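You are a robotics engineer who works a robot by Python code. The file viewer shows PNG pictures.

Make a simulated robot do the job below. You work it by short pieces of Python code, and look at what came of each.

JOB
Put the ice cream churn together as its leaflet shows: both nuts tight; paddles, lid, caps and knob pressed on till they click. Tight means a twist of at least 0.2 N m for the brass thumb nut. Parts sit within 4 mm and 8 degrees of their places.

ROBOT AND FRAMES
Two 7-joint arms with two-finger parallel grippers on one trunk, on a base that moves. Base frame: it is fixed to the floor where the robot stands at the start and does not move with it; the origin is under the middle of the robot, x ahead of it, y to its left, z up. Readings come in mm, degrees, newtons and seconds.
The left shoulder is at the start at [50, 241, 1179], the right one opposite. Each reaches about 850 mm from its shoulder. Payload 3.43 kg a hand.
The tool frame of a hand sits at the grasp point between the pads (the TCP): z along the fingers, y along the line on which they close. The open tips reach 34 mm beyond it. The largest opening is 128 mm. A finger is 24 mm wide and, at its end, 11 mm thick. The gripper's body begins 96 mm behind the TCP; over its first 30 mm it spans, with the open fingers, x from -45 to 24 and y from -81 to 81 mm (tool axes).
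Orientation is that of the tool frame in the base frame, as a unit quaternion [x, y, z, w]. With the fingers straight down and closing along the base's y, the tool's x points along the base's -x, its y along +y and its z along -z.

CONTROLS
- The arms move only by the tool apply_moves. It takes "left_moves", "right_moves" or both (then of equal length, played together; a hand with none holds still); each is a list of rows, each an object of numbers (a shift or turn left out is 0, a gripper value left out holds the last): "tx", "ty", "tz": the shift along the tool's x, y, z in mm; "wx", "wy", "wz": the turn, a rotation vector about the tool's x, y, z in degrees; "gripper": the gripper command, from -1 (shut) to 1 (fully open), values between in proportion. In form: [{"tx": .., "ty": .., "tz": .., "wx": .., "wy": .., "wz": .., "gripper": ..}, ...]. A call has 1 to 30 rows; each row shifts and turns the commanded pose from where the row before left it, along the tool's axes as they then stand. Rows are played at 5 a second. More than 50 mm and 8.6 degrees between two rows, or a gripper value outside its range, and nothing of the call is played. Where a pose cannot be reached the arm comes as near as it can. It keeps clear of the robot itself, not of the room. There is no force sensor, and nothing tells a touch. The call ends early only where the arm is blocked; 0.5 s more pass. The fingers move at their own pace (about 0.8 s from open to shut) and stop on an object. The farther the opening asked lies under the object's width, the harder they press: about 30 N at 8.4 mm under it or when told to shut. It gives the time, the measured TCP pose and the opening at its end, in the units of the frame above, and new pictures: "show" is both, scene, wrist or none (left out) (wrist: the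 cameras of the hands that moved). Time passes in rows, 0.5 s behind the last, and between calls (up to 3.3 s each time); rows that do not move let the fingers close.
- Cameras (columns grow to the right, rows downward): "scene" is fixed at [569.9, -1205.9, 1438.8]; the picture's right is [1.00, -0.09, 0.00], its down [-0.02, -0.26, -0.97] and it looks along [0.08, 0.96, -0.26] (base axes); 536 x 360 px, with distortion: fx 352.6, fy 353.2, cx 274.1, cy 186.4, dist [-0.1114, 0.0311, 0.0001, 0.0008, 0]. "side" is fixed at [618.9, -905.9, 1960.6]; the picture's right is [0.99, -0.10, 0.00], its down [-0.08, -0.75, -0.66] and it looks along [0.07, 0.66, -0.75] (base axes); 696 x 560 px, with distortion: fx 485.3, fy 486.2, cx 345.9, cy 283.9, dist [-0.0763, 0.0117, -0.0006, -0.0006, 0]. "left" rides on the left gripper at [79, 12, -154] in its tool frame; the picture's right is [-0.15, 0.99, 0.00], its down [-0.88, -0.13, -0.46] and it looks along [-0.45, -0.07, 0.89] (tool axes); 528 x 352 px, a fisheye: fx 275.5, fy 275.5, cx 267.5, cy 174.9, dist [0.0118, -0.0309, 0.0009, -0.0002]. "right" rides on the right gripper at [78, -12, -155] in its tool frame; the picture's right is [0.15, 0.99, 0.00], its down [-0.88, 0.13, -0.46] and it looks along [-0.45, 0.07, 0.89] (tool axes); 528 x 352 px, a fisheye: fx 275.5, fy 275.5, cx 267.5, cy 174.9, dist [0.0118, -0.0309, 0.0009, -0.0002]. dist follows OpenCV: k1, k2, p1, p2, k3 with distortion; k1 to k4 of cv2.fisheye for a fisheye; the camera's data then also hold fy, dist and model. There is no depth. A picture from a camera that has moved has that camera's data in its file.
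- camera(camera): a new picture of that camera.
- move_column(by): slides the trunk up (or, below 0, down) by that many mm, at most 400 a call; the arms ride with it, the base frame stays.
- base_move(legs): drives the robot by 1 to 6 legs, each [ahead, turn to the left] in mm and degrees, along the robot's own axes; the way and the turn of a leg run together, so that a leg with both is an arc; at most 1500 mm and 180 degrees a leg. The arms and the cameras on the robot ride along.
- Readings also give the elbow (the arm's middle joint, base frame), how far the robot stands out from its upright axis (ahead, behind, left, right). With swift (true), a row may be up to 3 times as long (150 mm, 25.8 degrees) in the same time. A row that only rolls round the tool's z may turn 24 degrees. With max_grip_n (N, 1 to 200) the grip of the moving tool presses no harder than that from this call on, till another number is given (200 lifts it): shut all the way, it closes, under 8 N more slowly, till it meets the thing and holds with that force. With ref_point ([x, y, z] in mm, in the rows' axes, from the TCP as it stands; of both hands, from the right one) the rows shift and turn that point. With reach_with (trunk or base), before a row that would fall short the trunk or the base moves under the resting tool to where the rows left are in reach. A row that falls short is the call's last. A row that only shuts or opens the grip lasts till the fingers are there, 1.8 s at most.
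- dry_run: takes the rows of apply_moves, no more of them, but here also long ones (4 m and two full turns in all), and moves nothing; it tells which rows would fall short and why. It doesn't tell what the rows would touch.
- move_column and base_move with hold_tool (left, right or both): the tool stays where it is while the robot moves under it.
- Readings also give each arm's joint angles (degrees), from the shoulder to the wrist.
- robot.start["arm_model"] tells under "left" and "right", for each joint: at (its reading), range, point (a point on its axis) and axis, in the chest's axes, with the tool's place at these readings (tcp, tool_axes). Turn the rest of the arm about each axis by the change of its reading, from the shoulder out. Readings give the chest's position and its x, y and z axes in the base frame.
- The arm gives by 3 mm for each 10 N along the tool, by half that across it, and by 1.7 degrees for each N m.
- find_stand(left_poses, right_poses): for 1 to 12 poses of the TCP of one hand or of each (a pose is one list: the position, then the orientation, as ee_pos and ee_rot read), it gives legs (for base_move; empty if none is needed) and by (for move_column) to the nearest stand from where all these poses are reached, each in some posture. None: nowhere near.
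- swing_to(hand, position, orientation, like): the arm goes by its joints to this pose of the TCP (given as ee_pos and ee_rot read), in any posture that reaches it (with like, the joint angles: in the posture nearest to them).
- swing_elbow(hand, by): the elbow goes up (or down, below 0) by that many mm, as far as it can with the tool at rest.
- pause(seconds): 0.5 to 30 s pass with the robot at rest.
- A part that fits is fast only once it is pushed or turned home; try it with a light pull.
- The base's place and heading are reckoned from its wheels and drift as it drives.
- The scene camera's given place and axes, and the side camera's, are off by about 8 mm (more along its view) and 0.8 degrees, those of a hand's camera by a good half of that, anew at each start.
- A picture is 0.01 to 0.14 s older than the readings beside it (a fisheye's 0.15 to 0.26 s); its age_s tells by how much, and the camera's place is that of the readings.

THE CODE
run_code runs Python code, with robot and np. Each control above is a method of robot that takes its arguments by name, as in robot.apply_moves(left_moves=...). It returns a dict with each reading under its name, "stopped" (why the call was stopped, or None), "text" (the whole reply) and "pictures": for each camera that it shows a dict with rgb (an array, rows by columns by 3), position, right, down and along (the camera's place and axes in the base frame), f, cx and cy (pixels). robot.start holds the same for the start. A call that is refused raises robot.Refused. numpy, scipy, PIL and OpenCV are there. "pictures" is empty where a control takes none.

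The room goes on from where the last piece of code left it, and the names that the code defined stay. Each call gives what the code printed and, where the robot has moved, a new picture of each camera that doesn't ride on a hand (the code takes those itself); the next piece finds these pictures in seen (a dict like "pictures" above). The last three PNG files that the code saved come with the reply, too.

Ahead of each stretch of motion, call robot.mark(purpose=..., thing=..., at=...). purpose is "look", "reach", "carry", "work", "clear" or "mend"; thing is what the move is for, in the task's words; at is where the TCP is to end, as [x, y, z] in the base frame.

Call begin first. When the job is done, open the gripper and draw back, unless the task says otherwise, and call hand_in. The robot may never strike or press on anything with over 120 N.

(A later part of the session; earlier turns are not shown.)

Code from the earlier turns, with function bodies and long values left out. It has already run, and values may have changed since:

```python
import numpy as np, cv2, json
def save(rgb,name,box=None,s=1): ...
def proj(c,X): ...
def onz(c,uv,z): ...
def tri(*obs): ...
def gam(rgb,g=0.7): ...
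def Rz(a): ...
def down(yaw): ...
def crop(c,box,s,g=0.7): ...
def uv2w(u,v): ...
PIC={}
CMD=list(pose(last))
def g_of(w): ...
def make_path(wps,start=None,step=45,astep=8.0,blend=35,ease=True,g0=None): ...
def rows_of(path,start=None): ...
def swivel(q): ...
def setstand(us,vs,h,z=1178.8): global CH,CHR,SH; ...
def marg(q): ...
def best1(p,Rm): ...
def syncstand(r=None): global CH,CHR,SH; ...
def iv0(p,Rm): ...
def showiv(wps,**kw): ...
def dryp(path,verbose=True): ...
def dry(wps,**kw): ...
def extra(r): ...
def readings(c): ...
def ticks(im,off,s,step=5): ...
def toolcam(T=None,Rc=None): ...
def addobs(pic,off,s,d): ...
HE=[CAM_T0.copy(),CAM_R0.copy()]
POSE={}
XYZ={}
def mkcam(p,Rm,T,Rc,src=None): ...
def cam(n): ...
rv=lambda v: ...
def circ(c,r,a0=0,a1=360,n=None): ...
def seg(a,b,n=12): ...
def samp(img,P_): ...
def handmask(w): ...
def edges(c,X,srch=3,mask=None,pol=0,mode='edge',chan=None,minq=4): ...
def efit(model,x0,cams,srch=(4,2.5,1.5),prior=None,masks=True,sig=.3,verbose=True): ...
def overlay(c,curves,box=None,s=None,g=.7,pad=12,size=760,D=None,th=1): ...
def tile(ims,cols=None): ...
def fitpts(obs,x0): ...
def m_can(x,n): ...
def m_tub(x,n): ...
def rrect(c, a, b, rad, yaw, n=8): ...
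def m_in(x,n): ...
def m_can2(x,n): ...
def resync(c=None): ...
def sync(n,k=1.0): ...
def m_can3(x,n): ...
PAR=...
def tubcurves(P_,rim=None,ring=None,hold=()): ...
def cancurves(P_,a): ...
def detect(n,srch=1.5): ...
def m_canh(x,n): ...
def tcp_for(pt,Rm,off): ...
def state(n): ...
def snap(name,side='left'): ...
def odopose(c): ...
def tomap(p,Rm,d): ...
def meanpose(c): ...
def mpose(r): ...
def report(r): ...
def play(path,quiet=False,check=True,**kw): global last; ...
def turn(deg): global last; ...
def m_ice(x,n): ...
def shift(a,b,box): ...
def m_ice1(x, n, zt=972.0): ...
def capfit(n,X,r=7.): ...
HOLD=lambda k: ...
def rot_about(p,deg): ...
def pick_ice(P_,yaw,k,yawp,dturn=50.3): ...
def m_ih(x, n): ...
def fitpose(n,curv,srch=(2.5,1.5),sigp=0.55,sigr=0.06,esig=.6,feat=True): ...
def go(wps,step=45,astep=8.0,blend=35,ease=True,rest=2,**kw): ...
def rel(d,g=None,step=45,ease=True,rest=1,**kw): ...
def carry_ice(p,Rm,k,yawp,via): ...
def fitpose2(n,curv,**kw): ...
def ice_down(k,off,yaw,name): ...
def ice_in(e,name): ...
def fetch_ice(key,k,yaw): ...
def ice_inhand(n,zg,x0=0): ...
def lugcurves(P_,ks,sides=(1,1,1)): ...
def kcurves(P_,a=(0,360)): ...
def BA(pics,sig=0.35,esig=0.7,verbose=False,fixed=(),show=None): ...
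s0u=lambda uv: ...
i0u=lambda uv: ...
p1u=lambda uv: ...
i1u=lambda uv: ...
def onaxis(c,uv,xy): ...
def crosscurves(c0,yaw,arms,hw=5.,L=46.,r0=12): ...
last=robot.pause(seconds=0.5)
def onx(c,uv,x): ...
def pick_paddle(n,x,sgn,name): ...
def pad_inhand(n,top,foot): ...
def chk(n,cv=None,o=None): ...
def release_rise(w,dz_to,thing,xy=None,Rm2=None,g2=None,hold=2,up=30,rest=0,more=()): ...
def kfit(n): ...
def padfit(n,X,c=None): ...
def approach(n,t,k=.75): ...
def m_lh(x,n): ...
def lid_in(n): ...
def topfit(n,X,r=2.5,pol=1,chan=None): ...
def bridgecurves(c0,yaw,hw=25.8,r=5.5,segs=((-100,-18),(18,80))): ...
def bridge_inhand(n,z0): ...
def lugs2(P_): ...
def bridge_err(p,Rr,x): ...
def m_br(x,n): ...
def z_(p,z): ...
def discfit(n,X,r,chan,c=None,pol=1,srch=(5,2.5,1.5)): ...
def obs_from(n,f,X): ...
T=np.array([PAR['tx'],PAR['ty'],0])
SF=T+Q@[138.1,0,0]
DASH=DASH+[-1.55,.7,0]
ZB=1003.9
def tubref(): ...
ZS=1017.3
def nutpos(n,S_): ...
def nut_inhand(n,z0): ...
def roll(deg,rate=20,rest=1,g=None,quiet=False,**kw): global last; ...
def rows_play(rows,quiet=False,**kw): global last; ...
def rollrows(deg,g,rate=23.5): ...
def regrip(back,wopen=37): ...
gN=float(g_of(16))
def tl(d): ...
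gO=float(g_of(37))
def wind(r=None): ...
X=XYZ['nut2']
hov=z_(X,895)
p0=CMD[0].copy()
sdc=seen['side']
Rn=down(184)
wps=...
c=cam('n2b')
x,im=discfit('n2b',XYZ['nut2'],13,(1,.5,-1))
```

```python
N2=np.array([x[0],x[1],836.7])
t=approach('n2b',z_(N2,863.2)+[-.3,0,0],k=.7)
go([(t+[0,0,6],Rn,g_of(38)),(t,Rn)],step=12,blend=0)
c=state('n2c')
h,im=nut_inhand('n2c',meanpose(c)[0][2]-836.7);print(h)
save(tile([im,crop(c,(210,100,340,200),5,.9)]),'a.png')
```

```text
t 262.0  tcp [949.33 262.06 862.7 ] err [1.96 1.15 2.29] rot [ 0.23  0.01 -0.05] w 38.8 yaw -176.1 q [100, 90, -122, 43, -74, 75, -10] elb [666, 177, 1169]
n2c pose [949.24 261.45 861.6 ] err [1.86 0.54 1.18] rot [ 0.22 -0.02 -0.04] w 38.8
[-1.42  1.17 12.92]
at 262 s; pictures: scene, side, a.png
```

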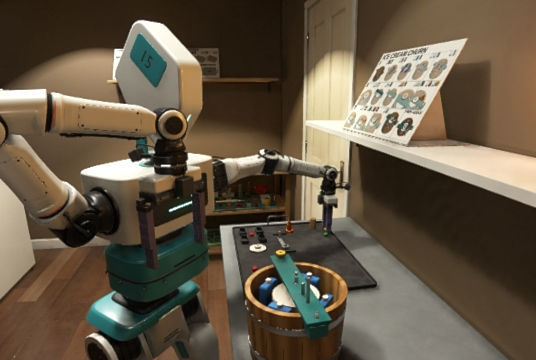

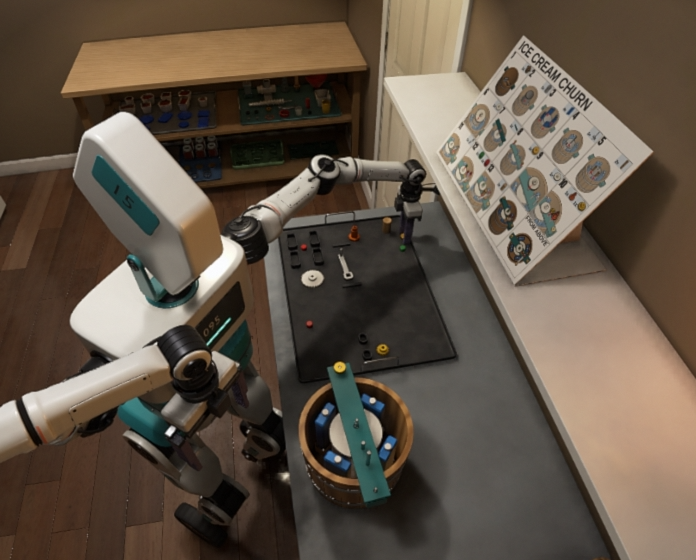

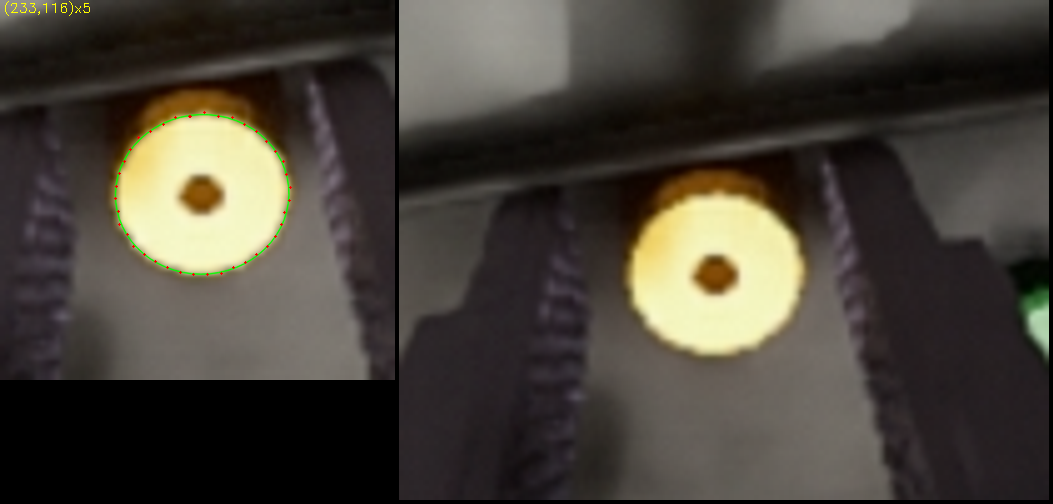

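```python
d=CMD[1]@np.array([-1.0,.9,0])
rows_play([dict(**tl(d+[0,0,.4]),gripper=float(g_of(30))),dict(gripper=gN)])
c=state('n2d');zt=meanpose(c)[0][2]-836.7
h,im=nut_inhand('n2d',zt);print(h,zt)
off=np.array([h[0],h[1],zt])
Rf=down(205);tf=tcp_for(z_(SF,ZS+23),Rf,off)
robot.mark(purpose='carry',thing='second brass thumb nut',at=[float(v) for v in tcp_for(z_(SF,ZS+4),Rf,off)])
p0=CMD[0].copy()
wps=[(p0+[0,0,25],Rn),(np.array([905,130,930.]),Rn),(np.array([805,-190,1040.]),down(188)),(np.array([790,-420,1082.]),down(196)),(np.array([775,-610,1080.]),down(203)),(tf+[8,-3,6],Rf),(tf,Rf)]
print(tf,dry(wps,blend=25))
save(im,'a.png')
```

```text
t 262.7  tcp [947.03 260.68 863.5 ] err [0.59 0.73 2.69] rot [ 0.23  0.01 -0.05] w 24.7 yaw -176.1 q [101, 90, -122, 44, -75, 75, -9] elb [668, 173, 1167]
n2d pose [947.24 260.58 863.35] err [0.79 0.63 2.54] rot [ 0.15 -0.08 -0.02] w 24.7
[-0.54 -0.18 12.79] 26.652742912924964
24 rows: left hand would fall short: row 22 (row 22: the arm is stretched; short by 34.0 mm and 2.0 degrees; another posture of the arm reaches the last pose; with reach_with the robot looks for a place from which the rows are in reach)
[ 714.57 -610.82 1066.95] False
at 263 s; pictures: scene, side, a.png
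```

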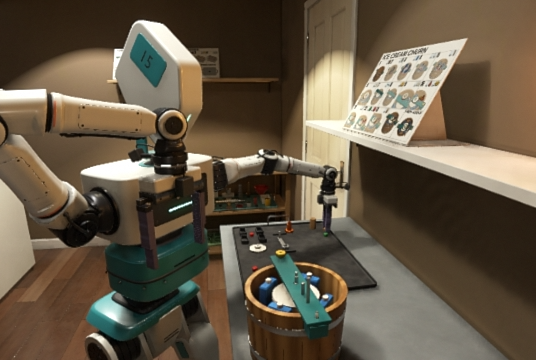

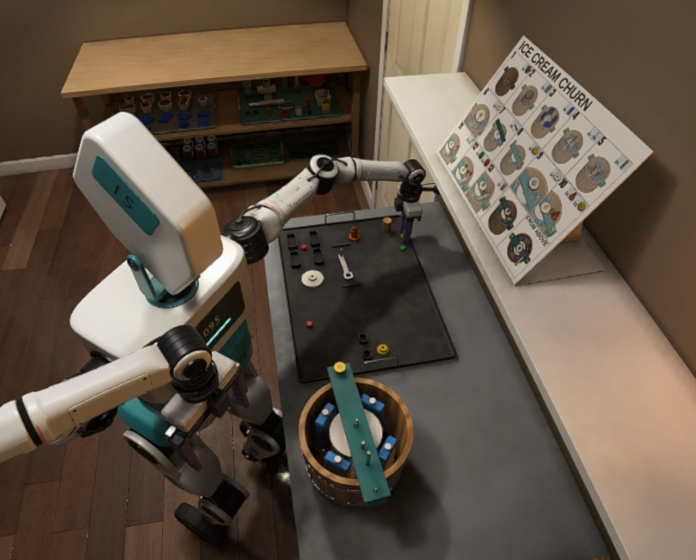

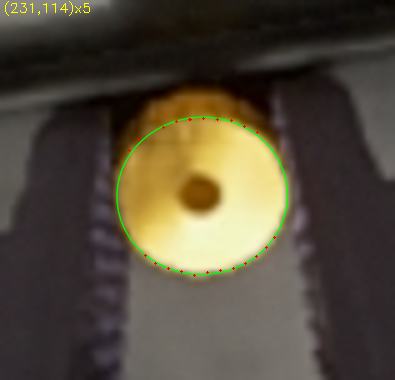

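```python
def test(wps,extra_roll=0,**kw):
    path=make_path(wps,**kw)
    idx=np.unique(np.round(np.linspace(0,len(path)-1,22 if extra_roll else min(30,len(path)))).astype(int));pp=[path[i] for i in idx]
    if extra_roll:
        p,Rm,g=pp[-1];p=p-[0,0,21];pp.append((p,Rm,g))
        for k in range(1,8): pp.append((p,Rm@Rz(extra_roll*k/7),g))
    r=robot.dry_run(left_moves=rows_of(pp));print(len(path),len(pp),r['text'])
for yf in (205,190):
    Rf=down(yf);tf=tcp_for(z_(SF,ZS+23),Rf,off)
    wps=[(p0+[0,0,25],Rn),(np.array([905,130,930.]),Rn),(np.array([790,-190,1040.]),down(186)),(np.array([705,-380,1085.]),down(190)),(np.array([650,-545,1082.]),down(yf-3)),(np.array([675,-612,1075.]),Rf),(tf,Rf)]
    test(wps,blend=25);test(wps,300,blend=25)
```

```text
25 25 every row is in reach
25 30 left hand would fall short: row 30 (row 30: joint 7 at its end (1 is at the shoulder); short by 1.0 mm and 19.0 degrees; another posture of the arm reaches the last pose; with reach_with the robot looks for a place from which the rows are in reach)
25 25 every row is in reach
25 30 left hand would fall short: row 30 (row 30: joint 7 at its end (1 is at the shoulder); short by 1.0 mm and 34.0 degrees; another posture of the arm reaches the last pose; with reach_with the robot looks for a place from which the rows are in reach)
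at 263 s; pictures: scene, side
```

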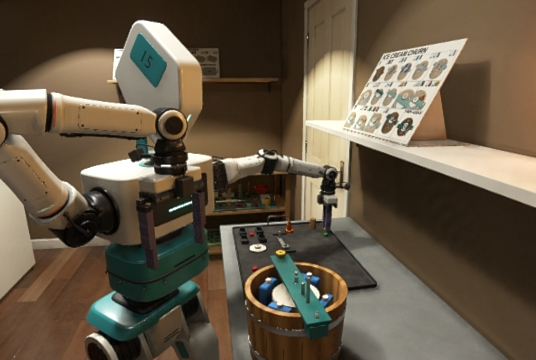

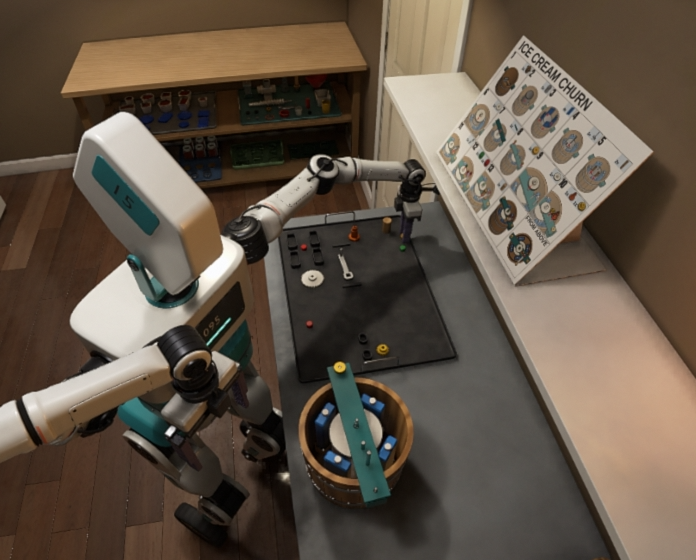

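```python
yf=250;Rf=down(yf);tf=tcp_for(z_(SF,ZS+23),Rf,off)
wps=[(p0+[0,0,25],Rn),(np.array([905,130,930.]),Rn),(np.array([790,-190,1040.]),down(195)),(np.array([705,-380,1087.]),down(215)),(np.array([648,-545,1083.]),down(238)),(np.array([675,-613,1075.]),down(247)),(tf,Rf)]
go(wps,blend=25,rest=2)
print(last["left joints allow a turn about the tool's z of"])
f=nutpos('n2e',SF)
h,im=nut_inhand('n2e',off[2]);print(h)
save(overlay(cam('n2e'),[X for X,o in tubref()]+[circ(z_(SF,ZS),3)],box=(0,0,528,352),s=2,D=fitpose.D),'a.png')
```

```text
t 268.7  tcp [ 713.24 -610.23 1067.1 ] err [-1.11  0.21  0.15] rot [-0.03 -0.16 -0.09] w 24.7 yaw -110.1 q [106, -17, -99, 29, -71, 97, 151] elb [647, -315, 1261]
[320.0, 0.0]
n2e pose [ 713.28 -610.55 1067.77] err [-1.07 -0.12  0.81] rot [ 0.   -0.23 -0.13] w 24.7
n2e pose fix [-1.62 -1.33  0.08 -0.01 -0.01 -0.01] n 125 med px 0.12
   nut top - stud top [-2.58 -1.45 23.89] | true-cmd [-2.69 -1.45  0.9 ] | yaw -110.1
[ 0.35  0.13 12.42]
at 269 s; pictures: scene, side, a.png
```

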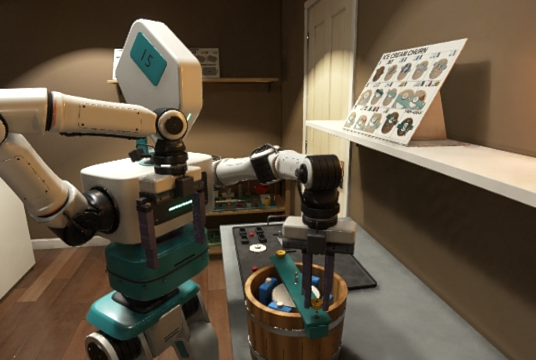

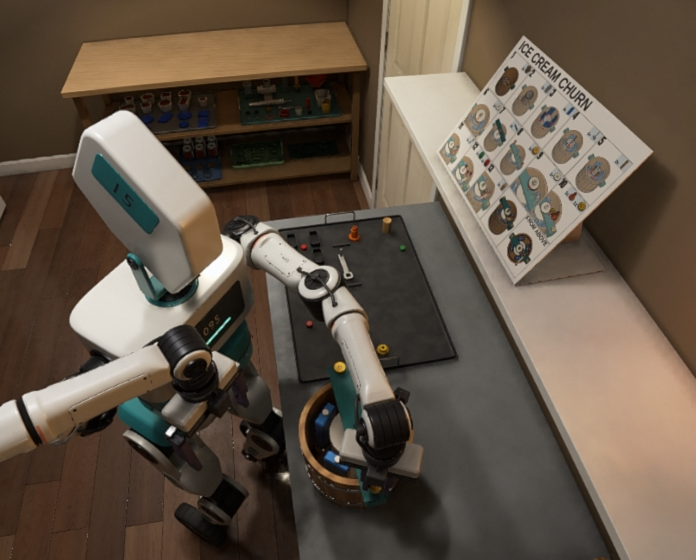

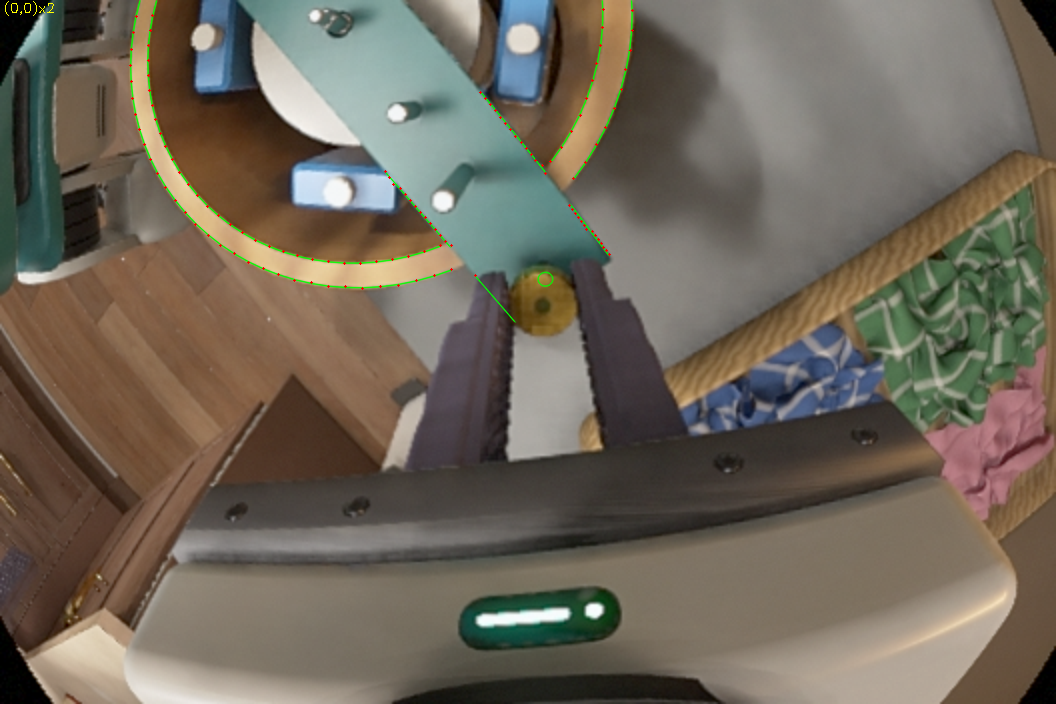

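```python
tc=toolcam(*HE)
print(proj(tc,off))
c=cam('n2e');Qb=Rz(PAR['tyaw'])
PS=T+Qb@[50.2,0,0]+[0,0,ZB+28.1];PT=T+Qb@[84.1,0,0]+[0,0,ZB+60.6]
im2=overlay(c,[circ(PS,3.3),circ(PT,3.3),circ(z_(PS,ZB),3.3),circ(z_(PT,ZB),3.3),circ(DASH,2.7)],box=(145,0,250,115),s=6)
save(tile([crop(PIC[n],(246,128,296,178),10,.7) for n in('n2d','n2e')]),'a.png');save(im2,'b.png')
ims=[]
for n in PIC:
    try: c=cam(n)
    except: continue
    X=z_(SF,ZS);u=proj(c,X);d=np.linalg.norm(X-c['position'])
    if 10<u[0]<518 and 6<u[1]<345 and (X-c['position'])@c['along']>0 and d<480 and handmask(PIC[n]['w'])[int(u[1]),int(u[0])]==0:
        print(n,u,round(d),n in POSE);ims.append((n,c,u))
save(tile([overlay(c,[circ(z_(SF,ZS),3)],box=(int(u[0])-12,int(u[1])-12,int(u[0])+12,int(u[1])+12),s=10) for n,c,u in ims[-12:]]) if ims else im2,'c.png')
```

```text
[270.96 153.04]
iq0 [150.33 206.65] 223 True
ir0 [135.63 233.58] 197 True
ip3 [341.9  111.15] 367 True
iq3 [402.63 177.92] 220 True
q2 [256.47  12.06] 275 True
nt4 [14.37 48.92] 316 True
nt11 [ 18.65 174.77] 346 False
n2e [272.22 139.13] 228 True
at 269 s; pictures: a.png, b.png, c.png
```

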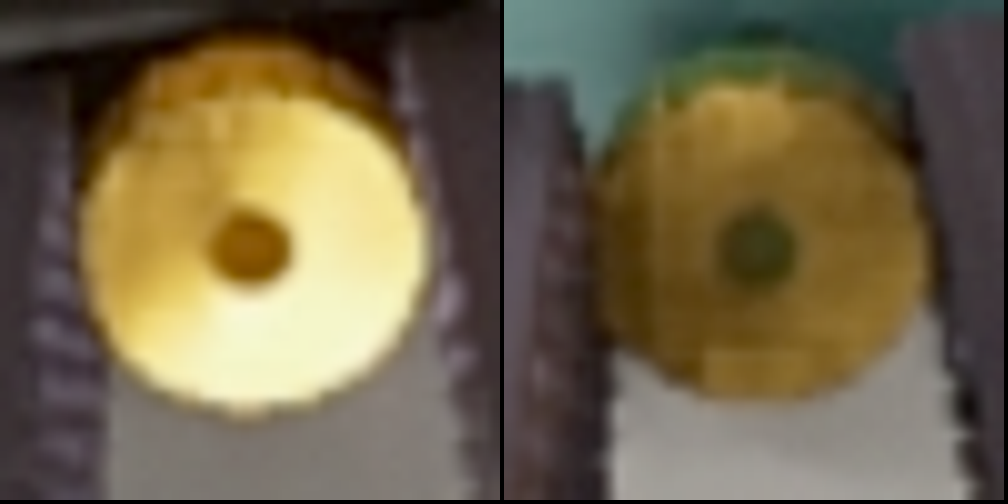

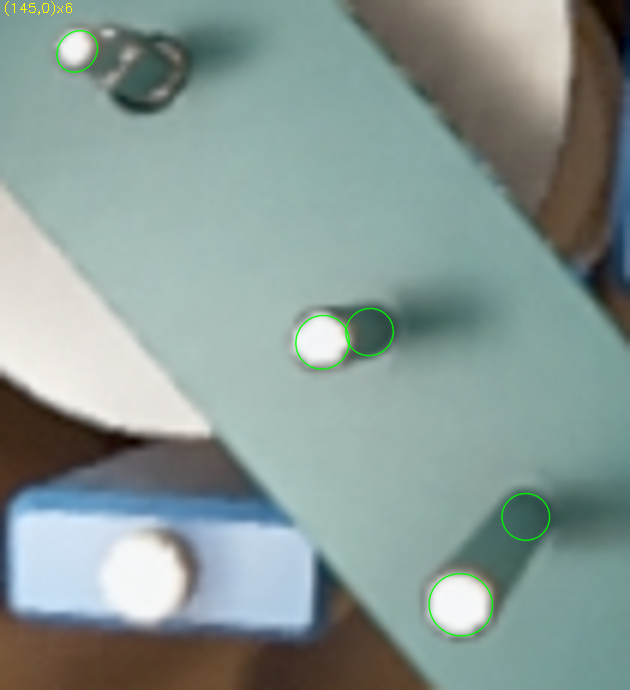

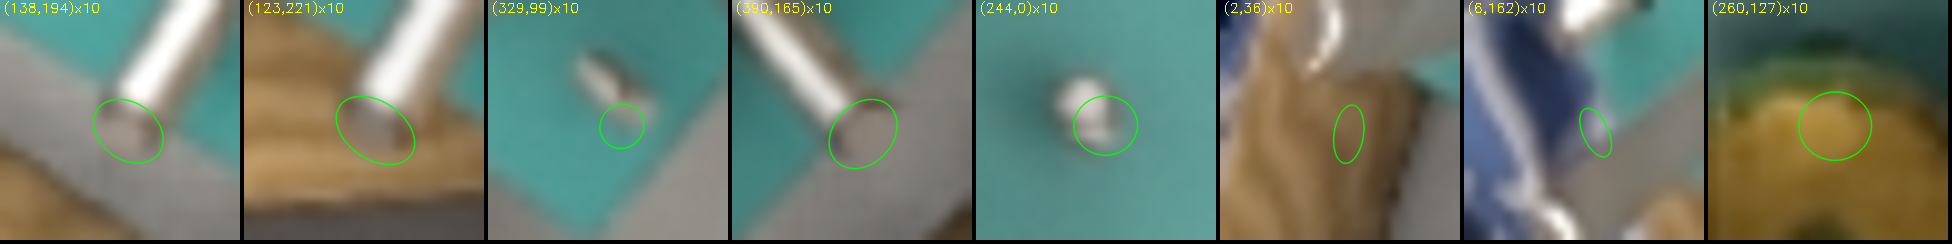

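```python
off=np.array([0,-.2,26.65])
p,Rr=POSE['n2e'];f=p+Rr@off-z_(SF,ZS);print(f)
rel([-f[0]*.95,-f[1]*.95,-(f[2]-17.5)],step=5,rest=2)
f=nutpos('n2f',SF)
```

```text
[-2.42 -0.93 23.9 ]
t 269.7  tcp [ 715.55 -608.94 1060.3 ] err [-1.1   0.61 -0.25] rot [ 0.13 -0.19 -0.09] w 24.7 yaw -110.1 q [106, -16, -99, 31, -71, 96, 151] elb [649, -318, 1255]
n2f pose [ 715.2 -609.5 1060.5] err [-1.45  0.05 -0.05] rot [ 0.08 -0.19 -0.08] w 24.7
n2f pose fix [-1.21 -0.36  0.51  0.   -0.02 -0.08] n 126 med px 0.18
   nut top - stud top [-0.1   1.13 17.06] | true-cmd [-2.66 -0.31  0.46] | yaw -110.2
at 270 s; pictures: scene, side
```

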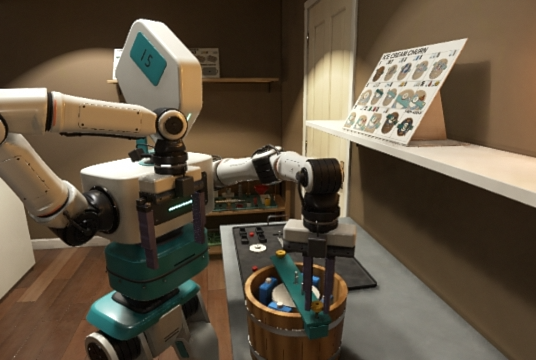

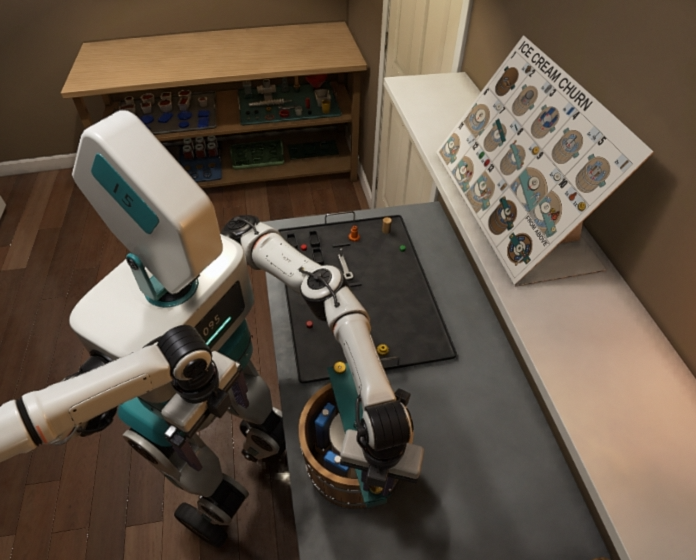

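```python
p0=CMD[0].copy()
go([(p0+[.1,-.7,-1.5],CMD[1]),(p0+[.1,-.7,-8],CMD[1])],step=2.5,blend=0,rest=2)
f=nutpos('n2g',SF)
save(tile([crop(PIC[n],(246,128,296,178),10,.7) for n in('n2f','n2g')]),'a.png')
```

```text
t 271.2  tcp [ 713.85 -608.63 1053.2 ] err [-2.9   1.62  0.65] rot [-0.03 -0.16 -0.09] w 24.7 yaw -110.1 q [105, -16, -99, 31, -71, 96, 152] elb [653, -317, 1254]
n2g pose [ 714.57 -609.98 1052.97] err [-2.18  0.28  0.42] rot [ 0.02 -0.19 -0.09] w 24.7
n2g pose fix [-0.54 -0.94 -0.06  0.   -0.03 -0.14] n 122 med px 0.15
   nut top - stud top [-0.05  0.05  8.97] | true-cmd [-2.71 -0.66  0.36] | yaw -110.2
at 271 s; pictures: scene, side, a.png
```

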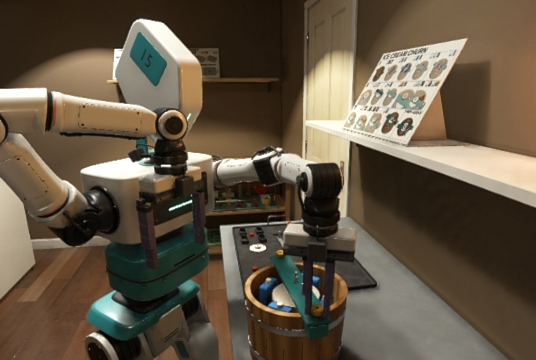

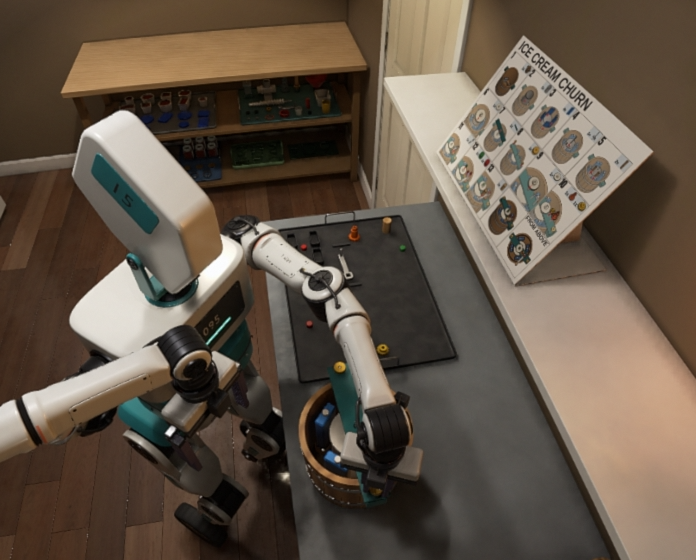

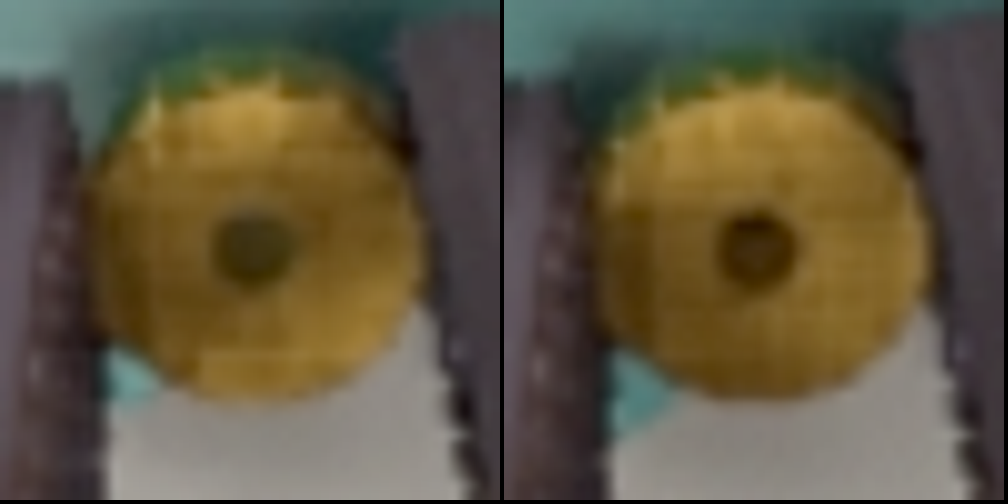

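```python
rel([0,0,-6.8],step=3,rest=1)
f=nutpos('n2h',SF)
al=last["left joints allow a turn about the tool's z of"];print(al)
robot.mark(purpose='work',thing='second brass thumb nut',at=[float(SF[0]),float(SF[1]),1044.])
rr=rollrows(al[0]-8,gN)+[dict(gripper=gN)]
d=robot.dry_run(left_moves=rr);print(d['text'])
if 3<f[2]<5.5 and 'every row' in d['text']:
    rows_play(rr)
    print(last["left joints allow a turn about the tool's z of"])
    c=state('n2i')
    save(tile([crop(PIC[n],(255,138,287,168),12,.8) for n in('n2h','n2i')]),'a.png')
```

```text
t 272.3  tcp [ 713.45 -609.23 1048.5 ] err [-3.3   1.02  2.75] rot [ 0.09  0.07 -0.25] w 24.2 yaw -110.2 q [105, -16, -99, 32, -71, 95, 152] elb [654, -318, 1254]
n2h pose [ 713.95 -610.13 1048.97] err [-2.8   0.13  3.22] rot [ 0.07 -0.03 -0.15] w 24.2
n2h pose fix [-0.55 -1.01 -0.12 -0.   -0.02 -0.19] n 123 med px 0.16
   nut top - stud top [-0.77 -0.15  4.91] | true-cmd [-3.35 -0.89  3.1 ] | yaw -110.3
[320.0, -20.0]
every row is in reach
t 275.8  tcp [ 713.44 -610.13 1047.9 ] err [-3.31  0.12  2.15] rot [-0.2   0.12 -0.3 ] w 23.3 yaw -62.3 q [101, -15, -89, 32, -82, 98, -160] elb [656, -315, 1236]
[10.0, -330.0]
n2i pose [ 713.54 -610.28 1047.66] err [-3.21 -0.03  1.91] rot [-0.14  0.04 -0.33] w 23.3
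at 276 s; pictures: scene, side, a.png
```

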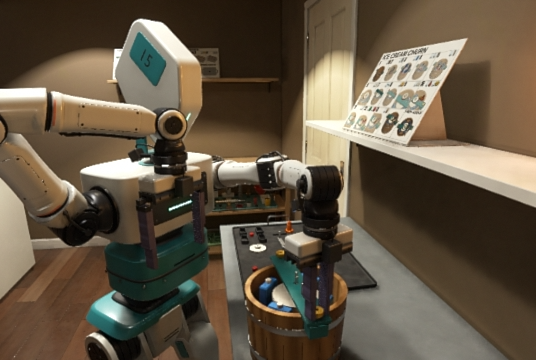

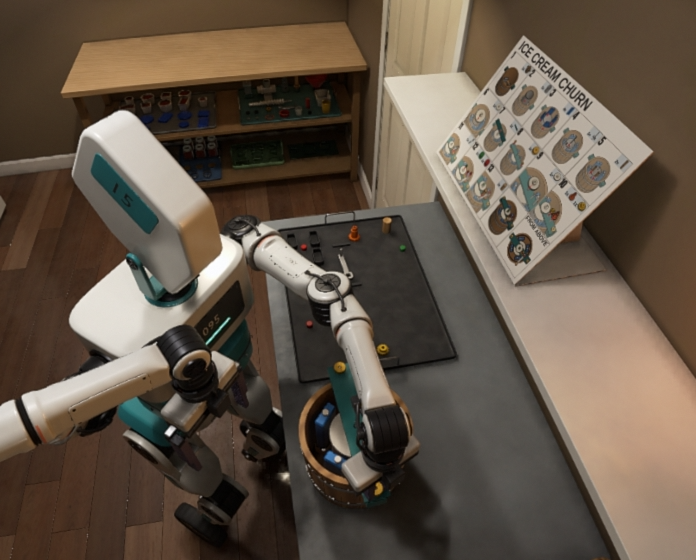

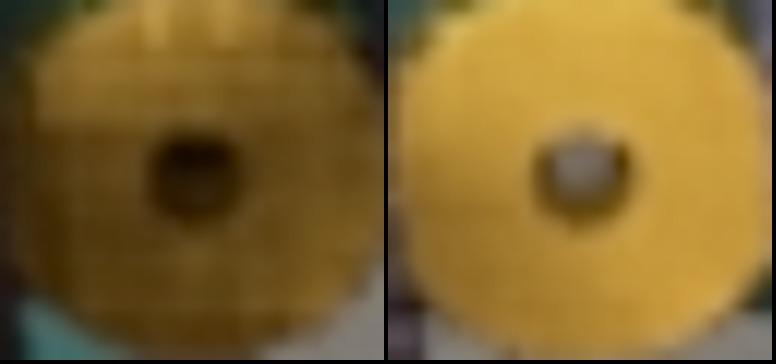

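```python
def stroke(back,fw,dz=-1.0):
    rows=[dict(gripper=gO)]+rollrows(-back,gO)+[dict(gripper=gO),dict(gripper=gN)]
    rem=fw-7-12;n=int(np.ceil(rem/23.5))
    rows+=[dict(**tl([0,0,dz]),wz=7.,gripper=gN)]+[dict(wz=rem/n,gripper=gN)]*n+[dict(wz=12.,gripper=gN)]
    a,b=rows[:len(rows)-n-3],rows[len(rows)-n-3:]
    if len(rows)<=30: return rows_play(rows)
    rows_play(a[:-1],quiet=True);return rows_play(b)
for k in range(2):
    stroke(325,325)
    print('wind',wind(),last["left joints allow a turn about the tool's z of"])
    c=state('n2j%d'%k)
    if wind()>.15: break
save(tile([crop(PIC[n],(255,138,287,168),12,.8) for n in('n2i','n2j0','n2j%d'%k)]),'a.png')
```

```text
t 283.9  tcp [ 713.55 -608.63 1044.2 ] err [-3.2   1.62 -0.55] rot [ 0.28  0.24 -0.46] w 23.4 yaw -62.5 q [101, -15, -88, 32, -83, 99, -160] elb [658, -317, 1234]
wind -0.4583785778978568 [10.0, -330.0]
n2j0 pose [ 713.11 -609.84 1045.28] err [-3.64  0.41  0.52] rot [ 0.25  0.22 -0.45] w 23.4
t 292.2  tcp [ 714.44 -609.54 1044.4 ] err [-2.3   0.72  0.65] rot [ 0.12  0.2  -0.4 ] w 23.4 yaw -62.4 q [101, -15, -88, 33, -83, 98, -160] elb [659, -318, 1235]
wind -0.39924134720145216 [10.0, -330.0]
n2j1 pose [ 713.87 -609.94 1044.67] err [-2.88  0.31  0.92] rot [ 0.19  0.13 -0.49] w 23.4
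at 292 s; pictures: scene, side, a.png
```

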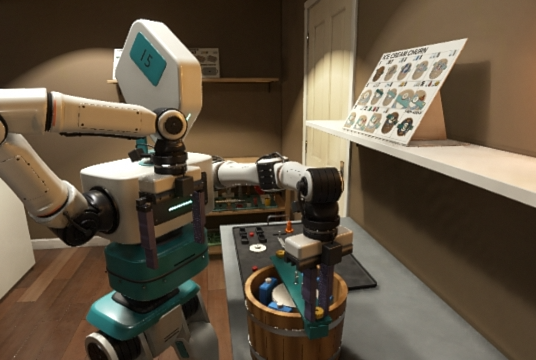

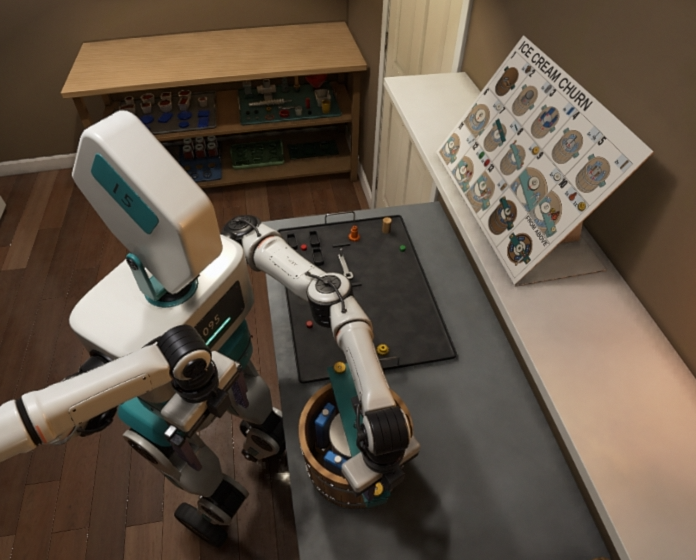

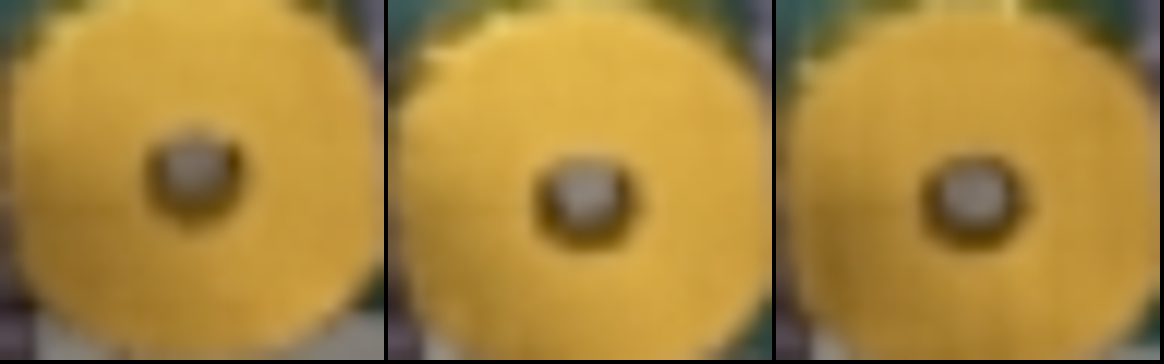

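```python
AL=lambda:last["left joints allow a turn about the tool's z of"][0]
stroke(325,325,-.9);print('wind',wind(),AL())
if wind()<.05:
    stroke(325,110,-.6);tot=110;print('wind',wind(),AL())
    while wind()<0.05 and AL()>75:
        rows_play([dict(wz=a,gripper=gN) for a in (14,20,18,10)]);tot+=62
    print('fifth stroke',tot,'wind',wind(),AL())
c=state('n2k')
save(tile([crop(PIC[n],(246,126,296,176),10,.8) for n in('n2j1','n2k')]),'a.png')
```

```text
t 300.6  tcp [ 713.85 -609.43 1042.4 ] err [-2.9   0.82 -0.45] rot [ 0.12  0.2  -0.97] w 23.3 yaw -63.0 q [100, -15, -88, 32, -84, 98, -160] elb [657, -318, 1234]
wind -0.9693306019307626 10.0
t 306.7  tcp [ 714.64 -609.64 1042.4 ] err [-2.1   0.62  0.15] rot [ 0.2  -0.17 -0.73] w 23.3 yaw 152.3 q [102, -15, -94, 32, -78, 96, 55] elb [659, -316, 1241]
wind -0.7278578807988222 220.0
t 307.9  tcp [ 715.34 -610.94 1042.4 ] err [-1.41 -0.69  0.15] rot [-0.08 -0.24 -0.65] w 23.3 yaw 90.4 q [102, -15, -92, 33, -80, 97, -7] elb [660, -316, 1236]
t 309.0  tcp [ 713.14 -609.93 1042.2 ] err [-3.61  0.32 -0.05] rot [0.  0.  0.5] w 23.5 yaw 29.5 q [101, -15, -90, 33, -81, 97, -68] elb [660, -315, 1239]
fifth stroke 234 wind 0.5014540620287071 100.0
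n2k pose [ 713.84 -609.93 1042.86] err [-2.91  0.33  0.61] rot [0.   0.03 0.51] w 23.5
at 309 s; pictures: scene, side, a.png
```

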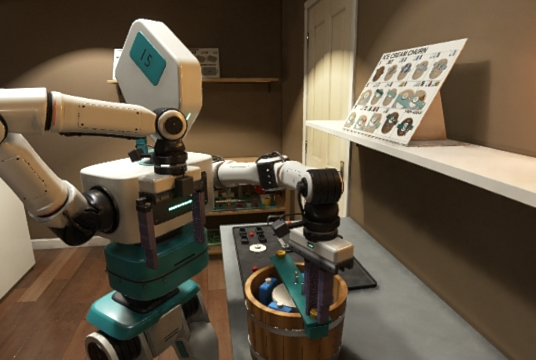

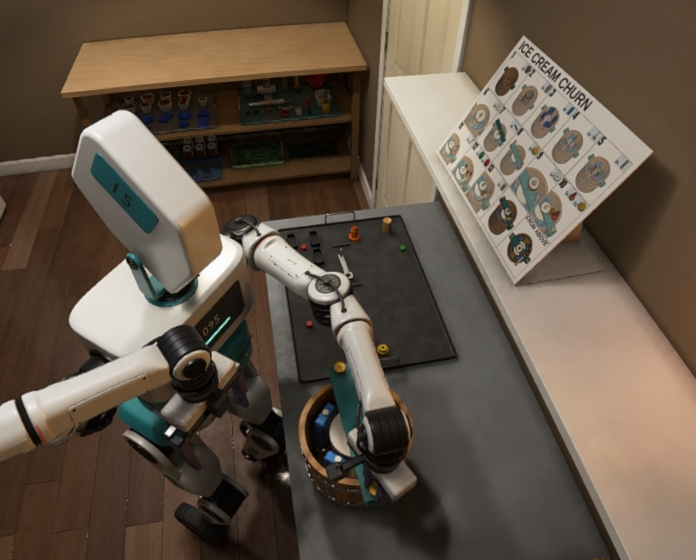

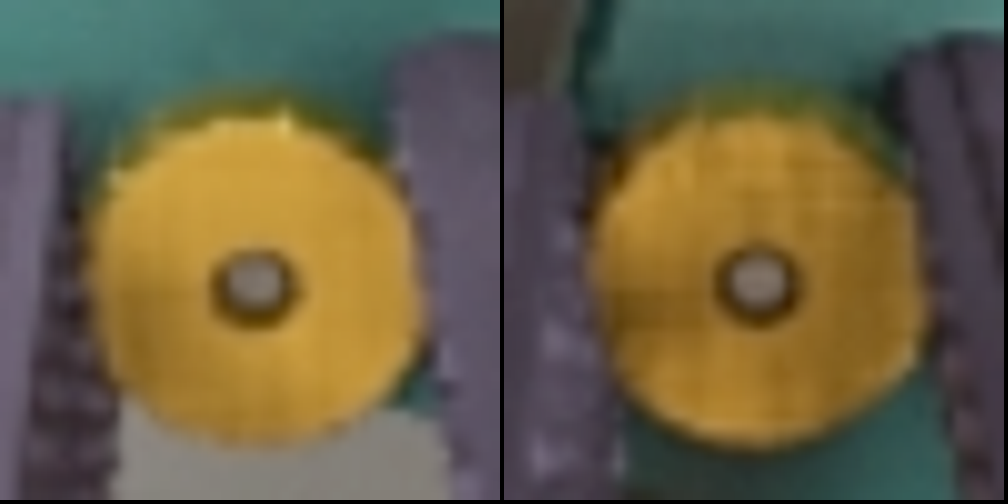

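```python
print(list(PIC.keys()))
import os,glob
print(os.getcwd(),glob.glob('*.png'))
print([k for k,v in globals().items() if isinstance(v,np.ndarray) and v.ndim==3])
c=cam('n0')
save(crop(c,(0,0,528,352),2,.7),'a.png')
save(crop(seen['side'],(430,30,660,290),4,.9),'b.png')
```

```text
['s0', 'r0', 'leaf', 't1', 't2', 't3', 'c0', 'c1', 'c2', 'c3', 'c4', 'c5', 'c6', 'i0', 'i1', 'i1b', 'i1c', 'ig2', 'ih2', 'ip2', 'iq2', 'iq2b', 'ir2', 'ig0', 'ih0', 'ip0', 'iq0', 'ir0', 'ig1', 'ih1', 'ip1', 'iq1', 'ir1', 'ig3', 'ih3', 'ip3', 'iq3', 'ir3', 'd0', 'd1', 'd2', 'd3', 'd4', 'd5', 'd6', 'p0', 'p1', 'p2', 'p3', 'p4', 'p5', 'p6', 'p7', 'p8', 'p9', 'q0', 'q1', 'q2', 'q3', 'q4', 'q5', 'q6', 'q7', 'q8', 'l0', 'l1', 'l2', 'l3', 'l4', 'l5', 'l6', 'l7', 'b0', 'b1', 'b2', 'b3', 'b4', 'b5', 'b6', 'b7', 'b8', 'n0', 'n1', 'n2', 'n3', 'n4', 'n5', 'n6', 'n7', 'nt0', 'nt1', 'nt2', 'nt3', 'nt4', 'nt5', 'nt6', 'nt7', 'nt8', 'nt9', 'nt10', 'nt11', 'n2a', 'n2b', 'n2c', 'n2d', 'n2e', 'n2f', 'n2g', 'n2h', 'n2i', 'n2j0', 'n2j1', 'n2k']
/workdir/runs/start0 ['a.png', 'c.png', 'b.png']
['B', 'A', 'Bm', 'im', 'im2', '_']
at 309 s; pictures: a.png, b.png
```

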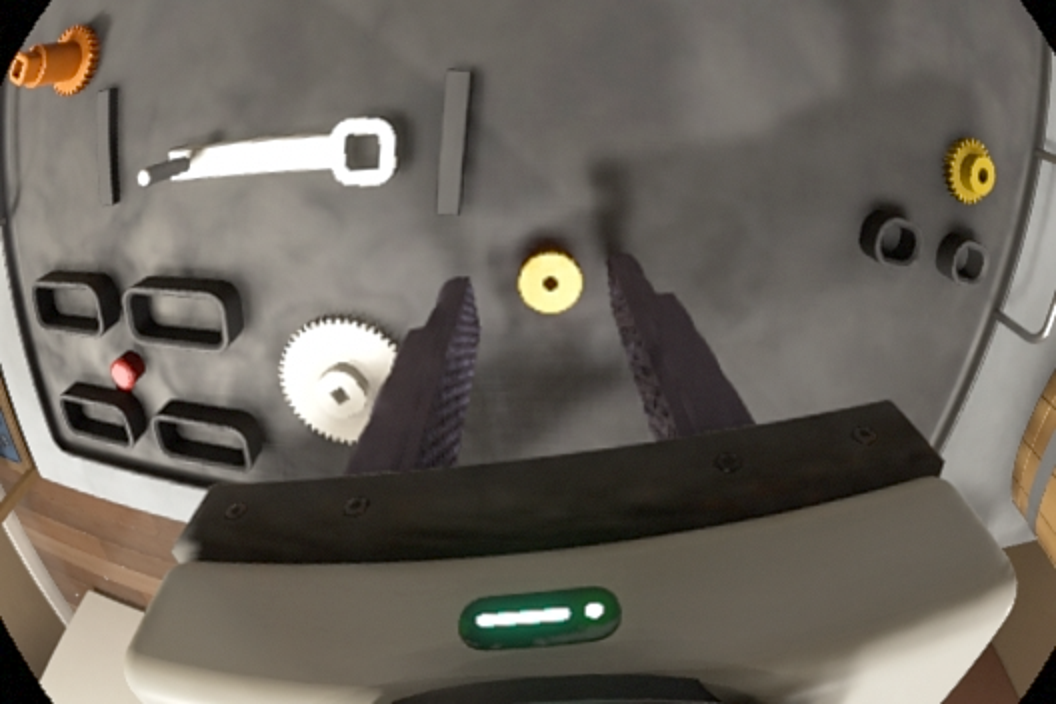

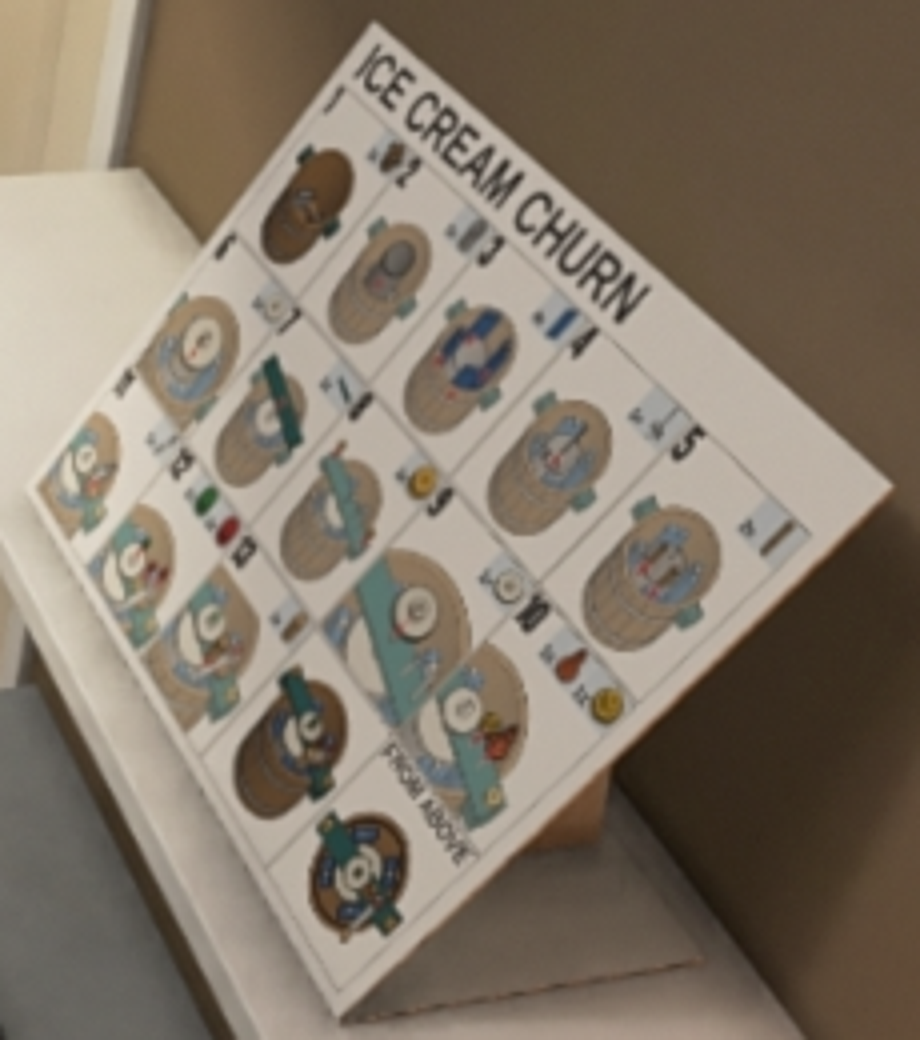

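```python
save(crop(PIC['leaf'],(0,0,528,352),2.5,.9),'a.png')
def rect(c,X,half=45,s=8,z=None,g=.8,up=0):
    """top view of plane z about X; picture right=+x rotated by up, picture up=+y"""
    n=int(2*half*s);a=(np.arange(n)+.5)/s-half
    xx,yy=np.meshgrid(a,-a);P=np.stack([xx.ravel(),yy.ravel(),np.zeros(n*n)],1)@Rz(up).T+np.array(X,float)
    uv=proj(c,P).astype(np.float32).reshape(n,n,2)
    return cv2.remap(gam(c['rgb'],g),uv[...,0],uv[...,1],cv2.INTER_CUBIC)
G=XYZ['gear'];ims=[]
for n in PIC:
    try: c=cam(n)
    except: continue
    u=proj(c,G);d=np.linalg.norm(G-c['position'])
    if 10<u[0]<518 and 6<u[1]<345 and (G-c['position'])@c['along']>0 and d<420 and handmask(PIC[n]['w'])[int(u[1]),int(u[0])]==0:
        print(n,u,round(d),n in POSE);ims.append((d,n))
ims.sort()
save(tile([rect(cam(n),G,42,5,g=1.4) for d,n in ims[:6]]),'b.png')
```

```text
i1 [216.24 137.48] 417 True
i1b [216.15 137.19] 417 False
i1c [215.93 137.09] 417 True
ih2 [202.87 156.94] 341 False
ig0 [186.89 100.65] 323 False
ih0 [189.21 100.25] 321 False
ig1 [123.19 113.03] 357 False
ih1 [126.01 113.09] 356 False
ig3 [409.24  66.38] 350 True
ih3 [409.12  66.26] 350 False
l0 [445.95 188.67] 359 True
n0 [169.8  196.89] 265 True
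n1 [156.78 212.58] 249 False
at 309 s; pictures: a.png
```

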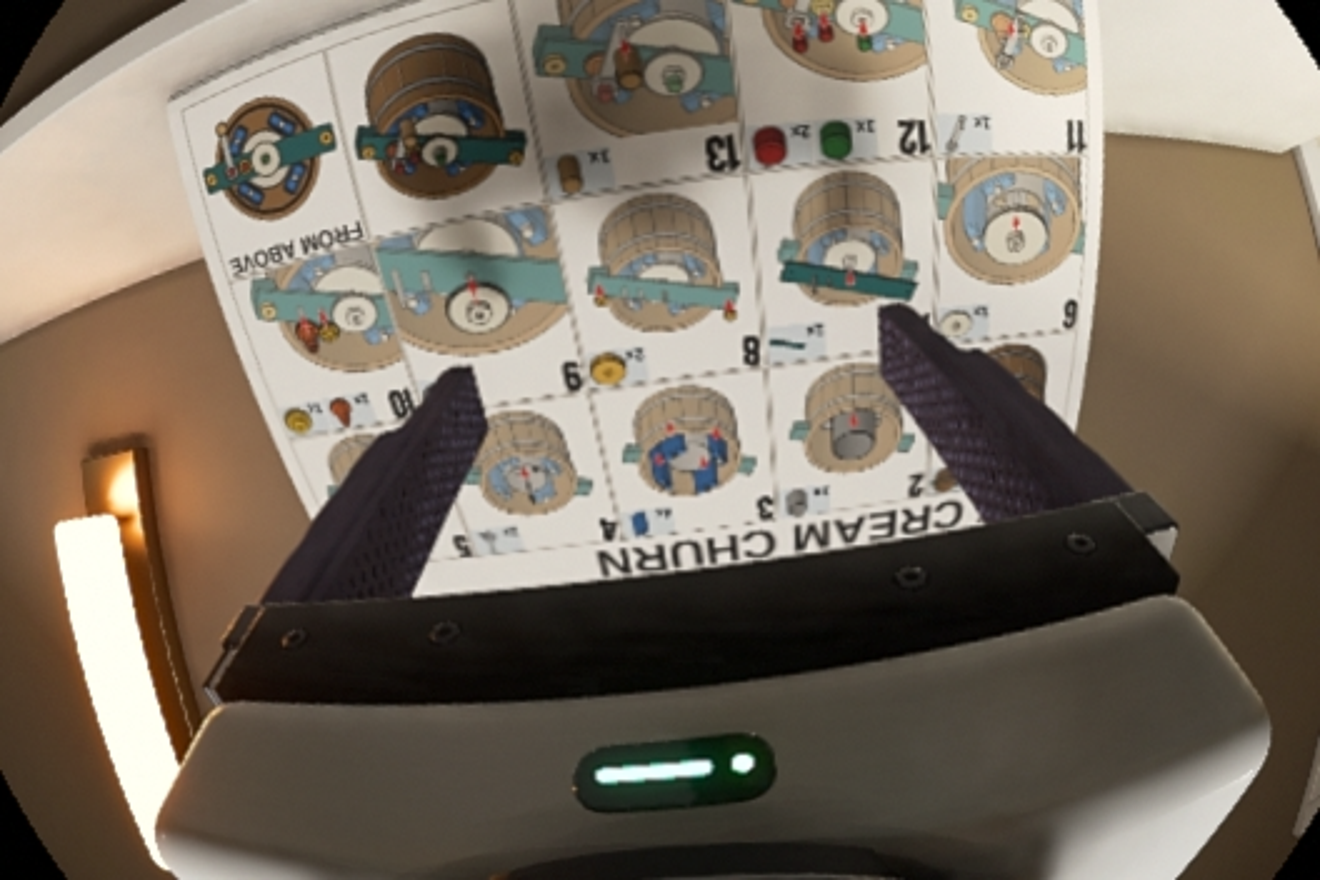

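```python
save(tile([rect(cam(n),G,42,5,g=1.4) for n in('n0','n1','ig0')]),'a.png')
save(tile([rect(cam(n),G,14,14,g=1.4) for n in('n0','n1','ig0')]),'b.png')
L=PIC['leaf'];save(np.ascontiguousarray(crop(L,(70,0,240,180),6,.9)[::-1,::-1]),'c.png')
```

```text
at 309 s; pictures: a.png, b.png, c.png
```

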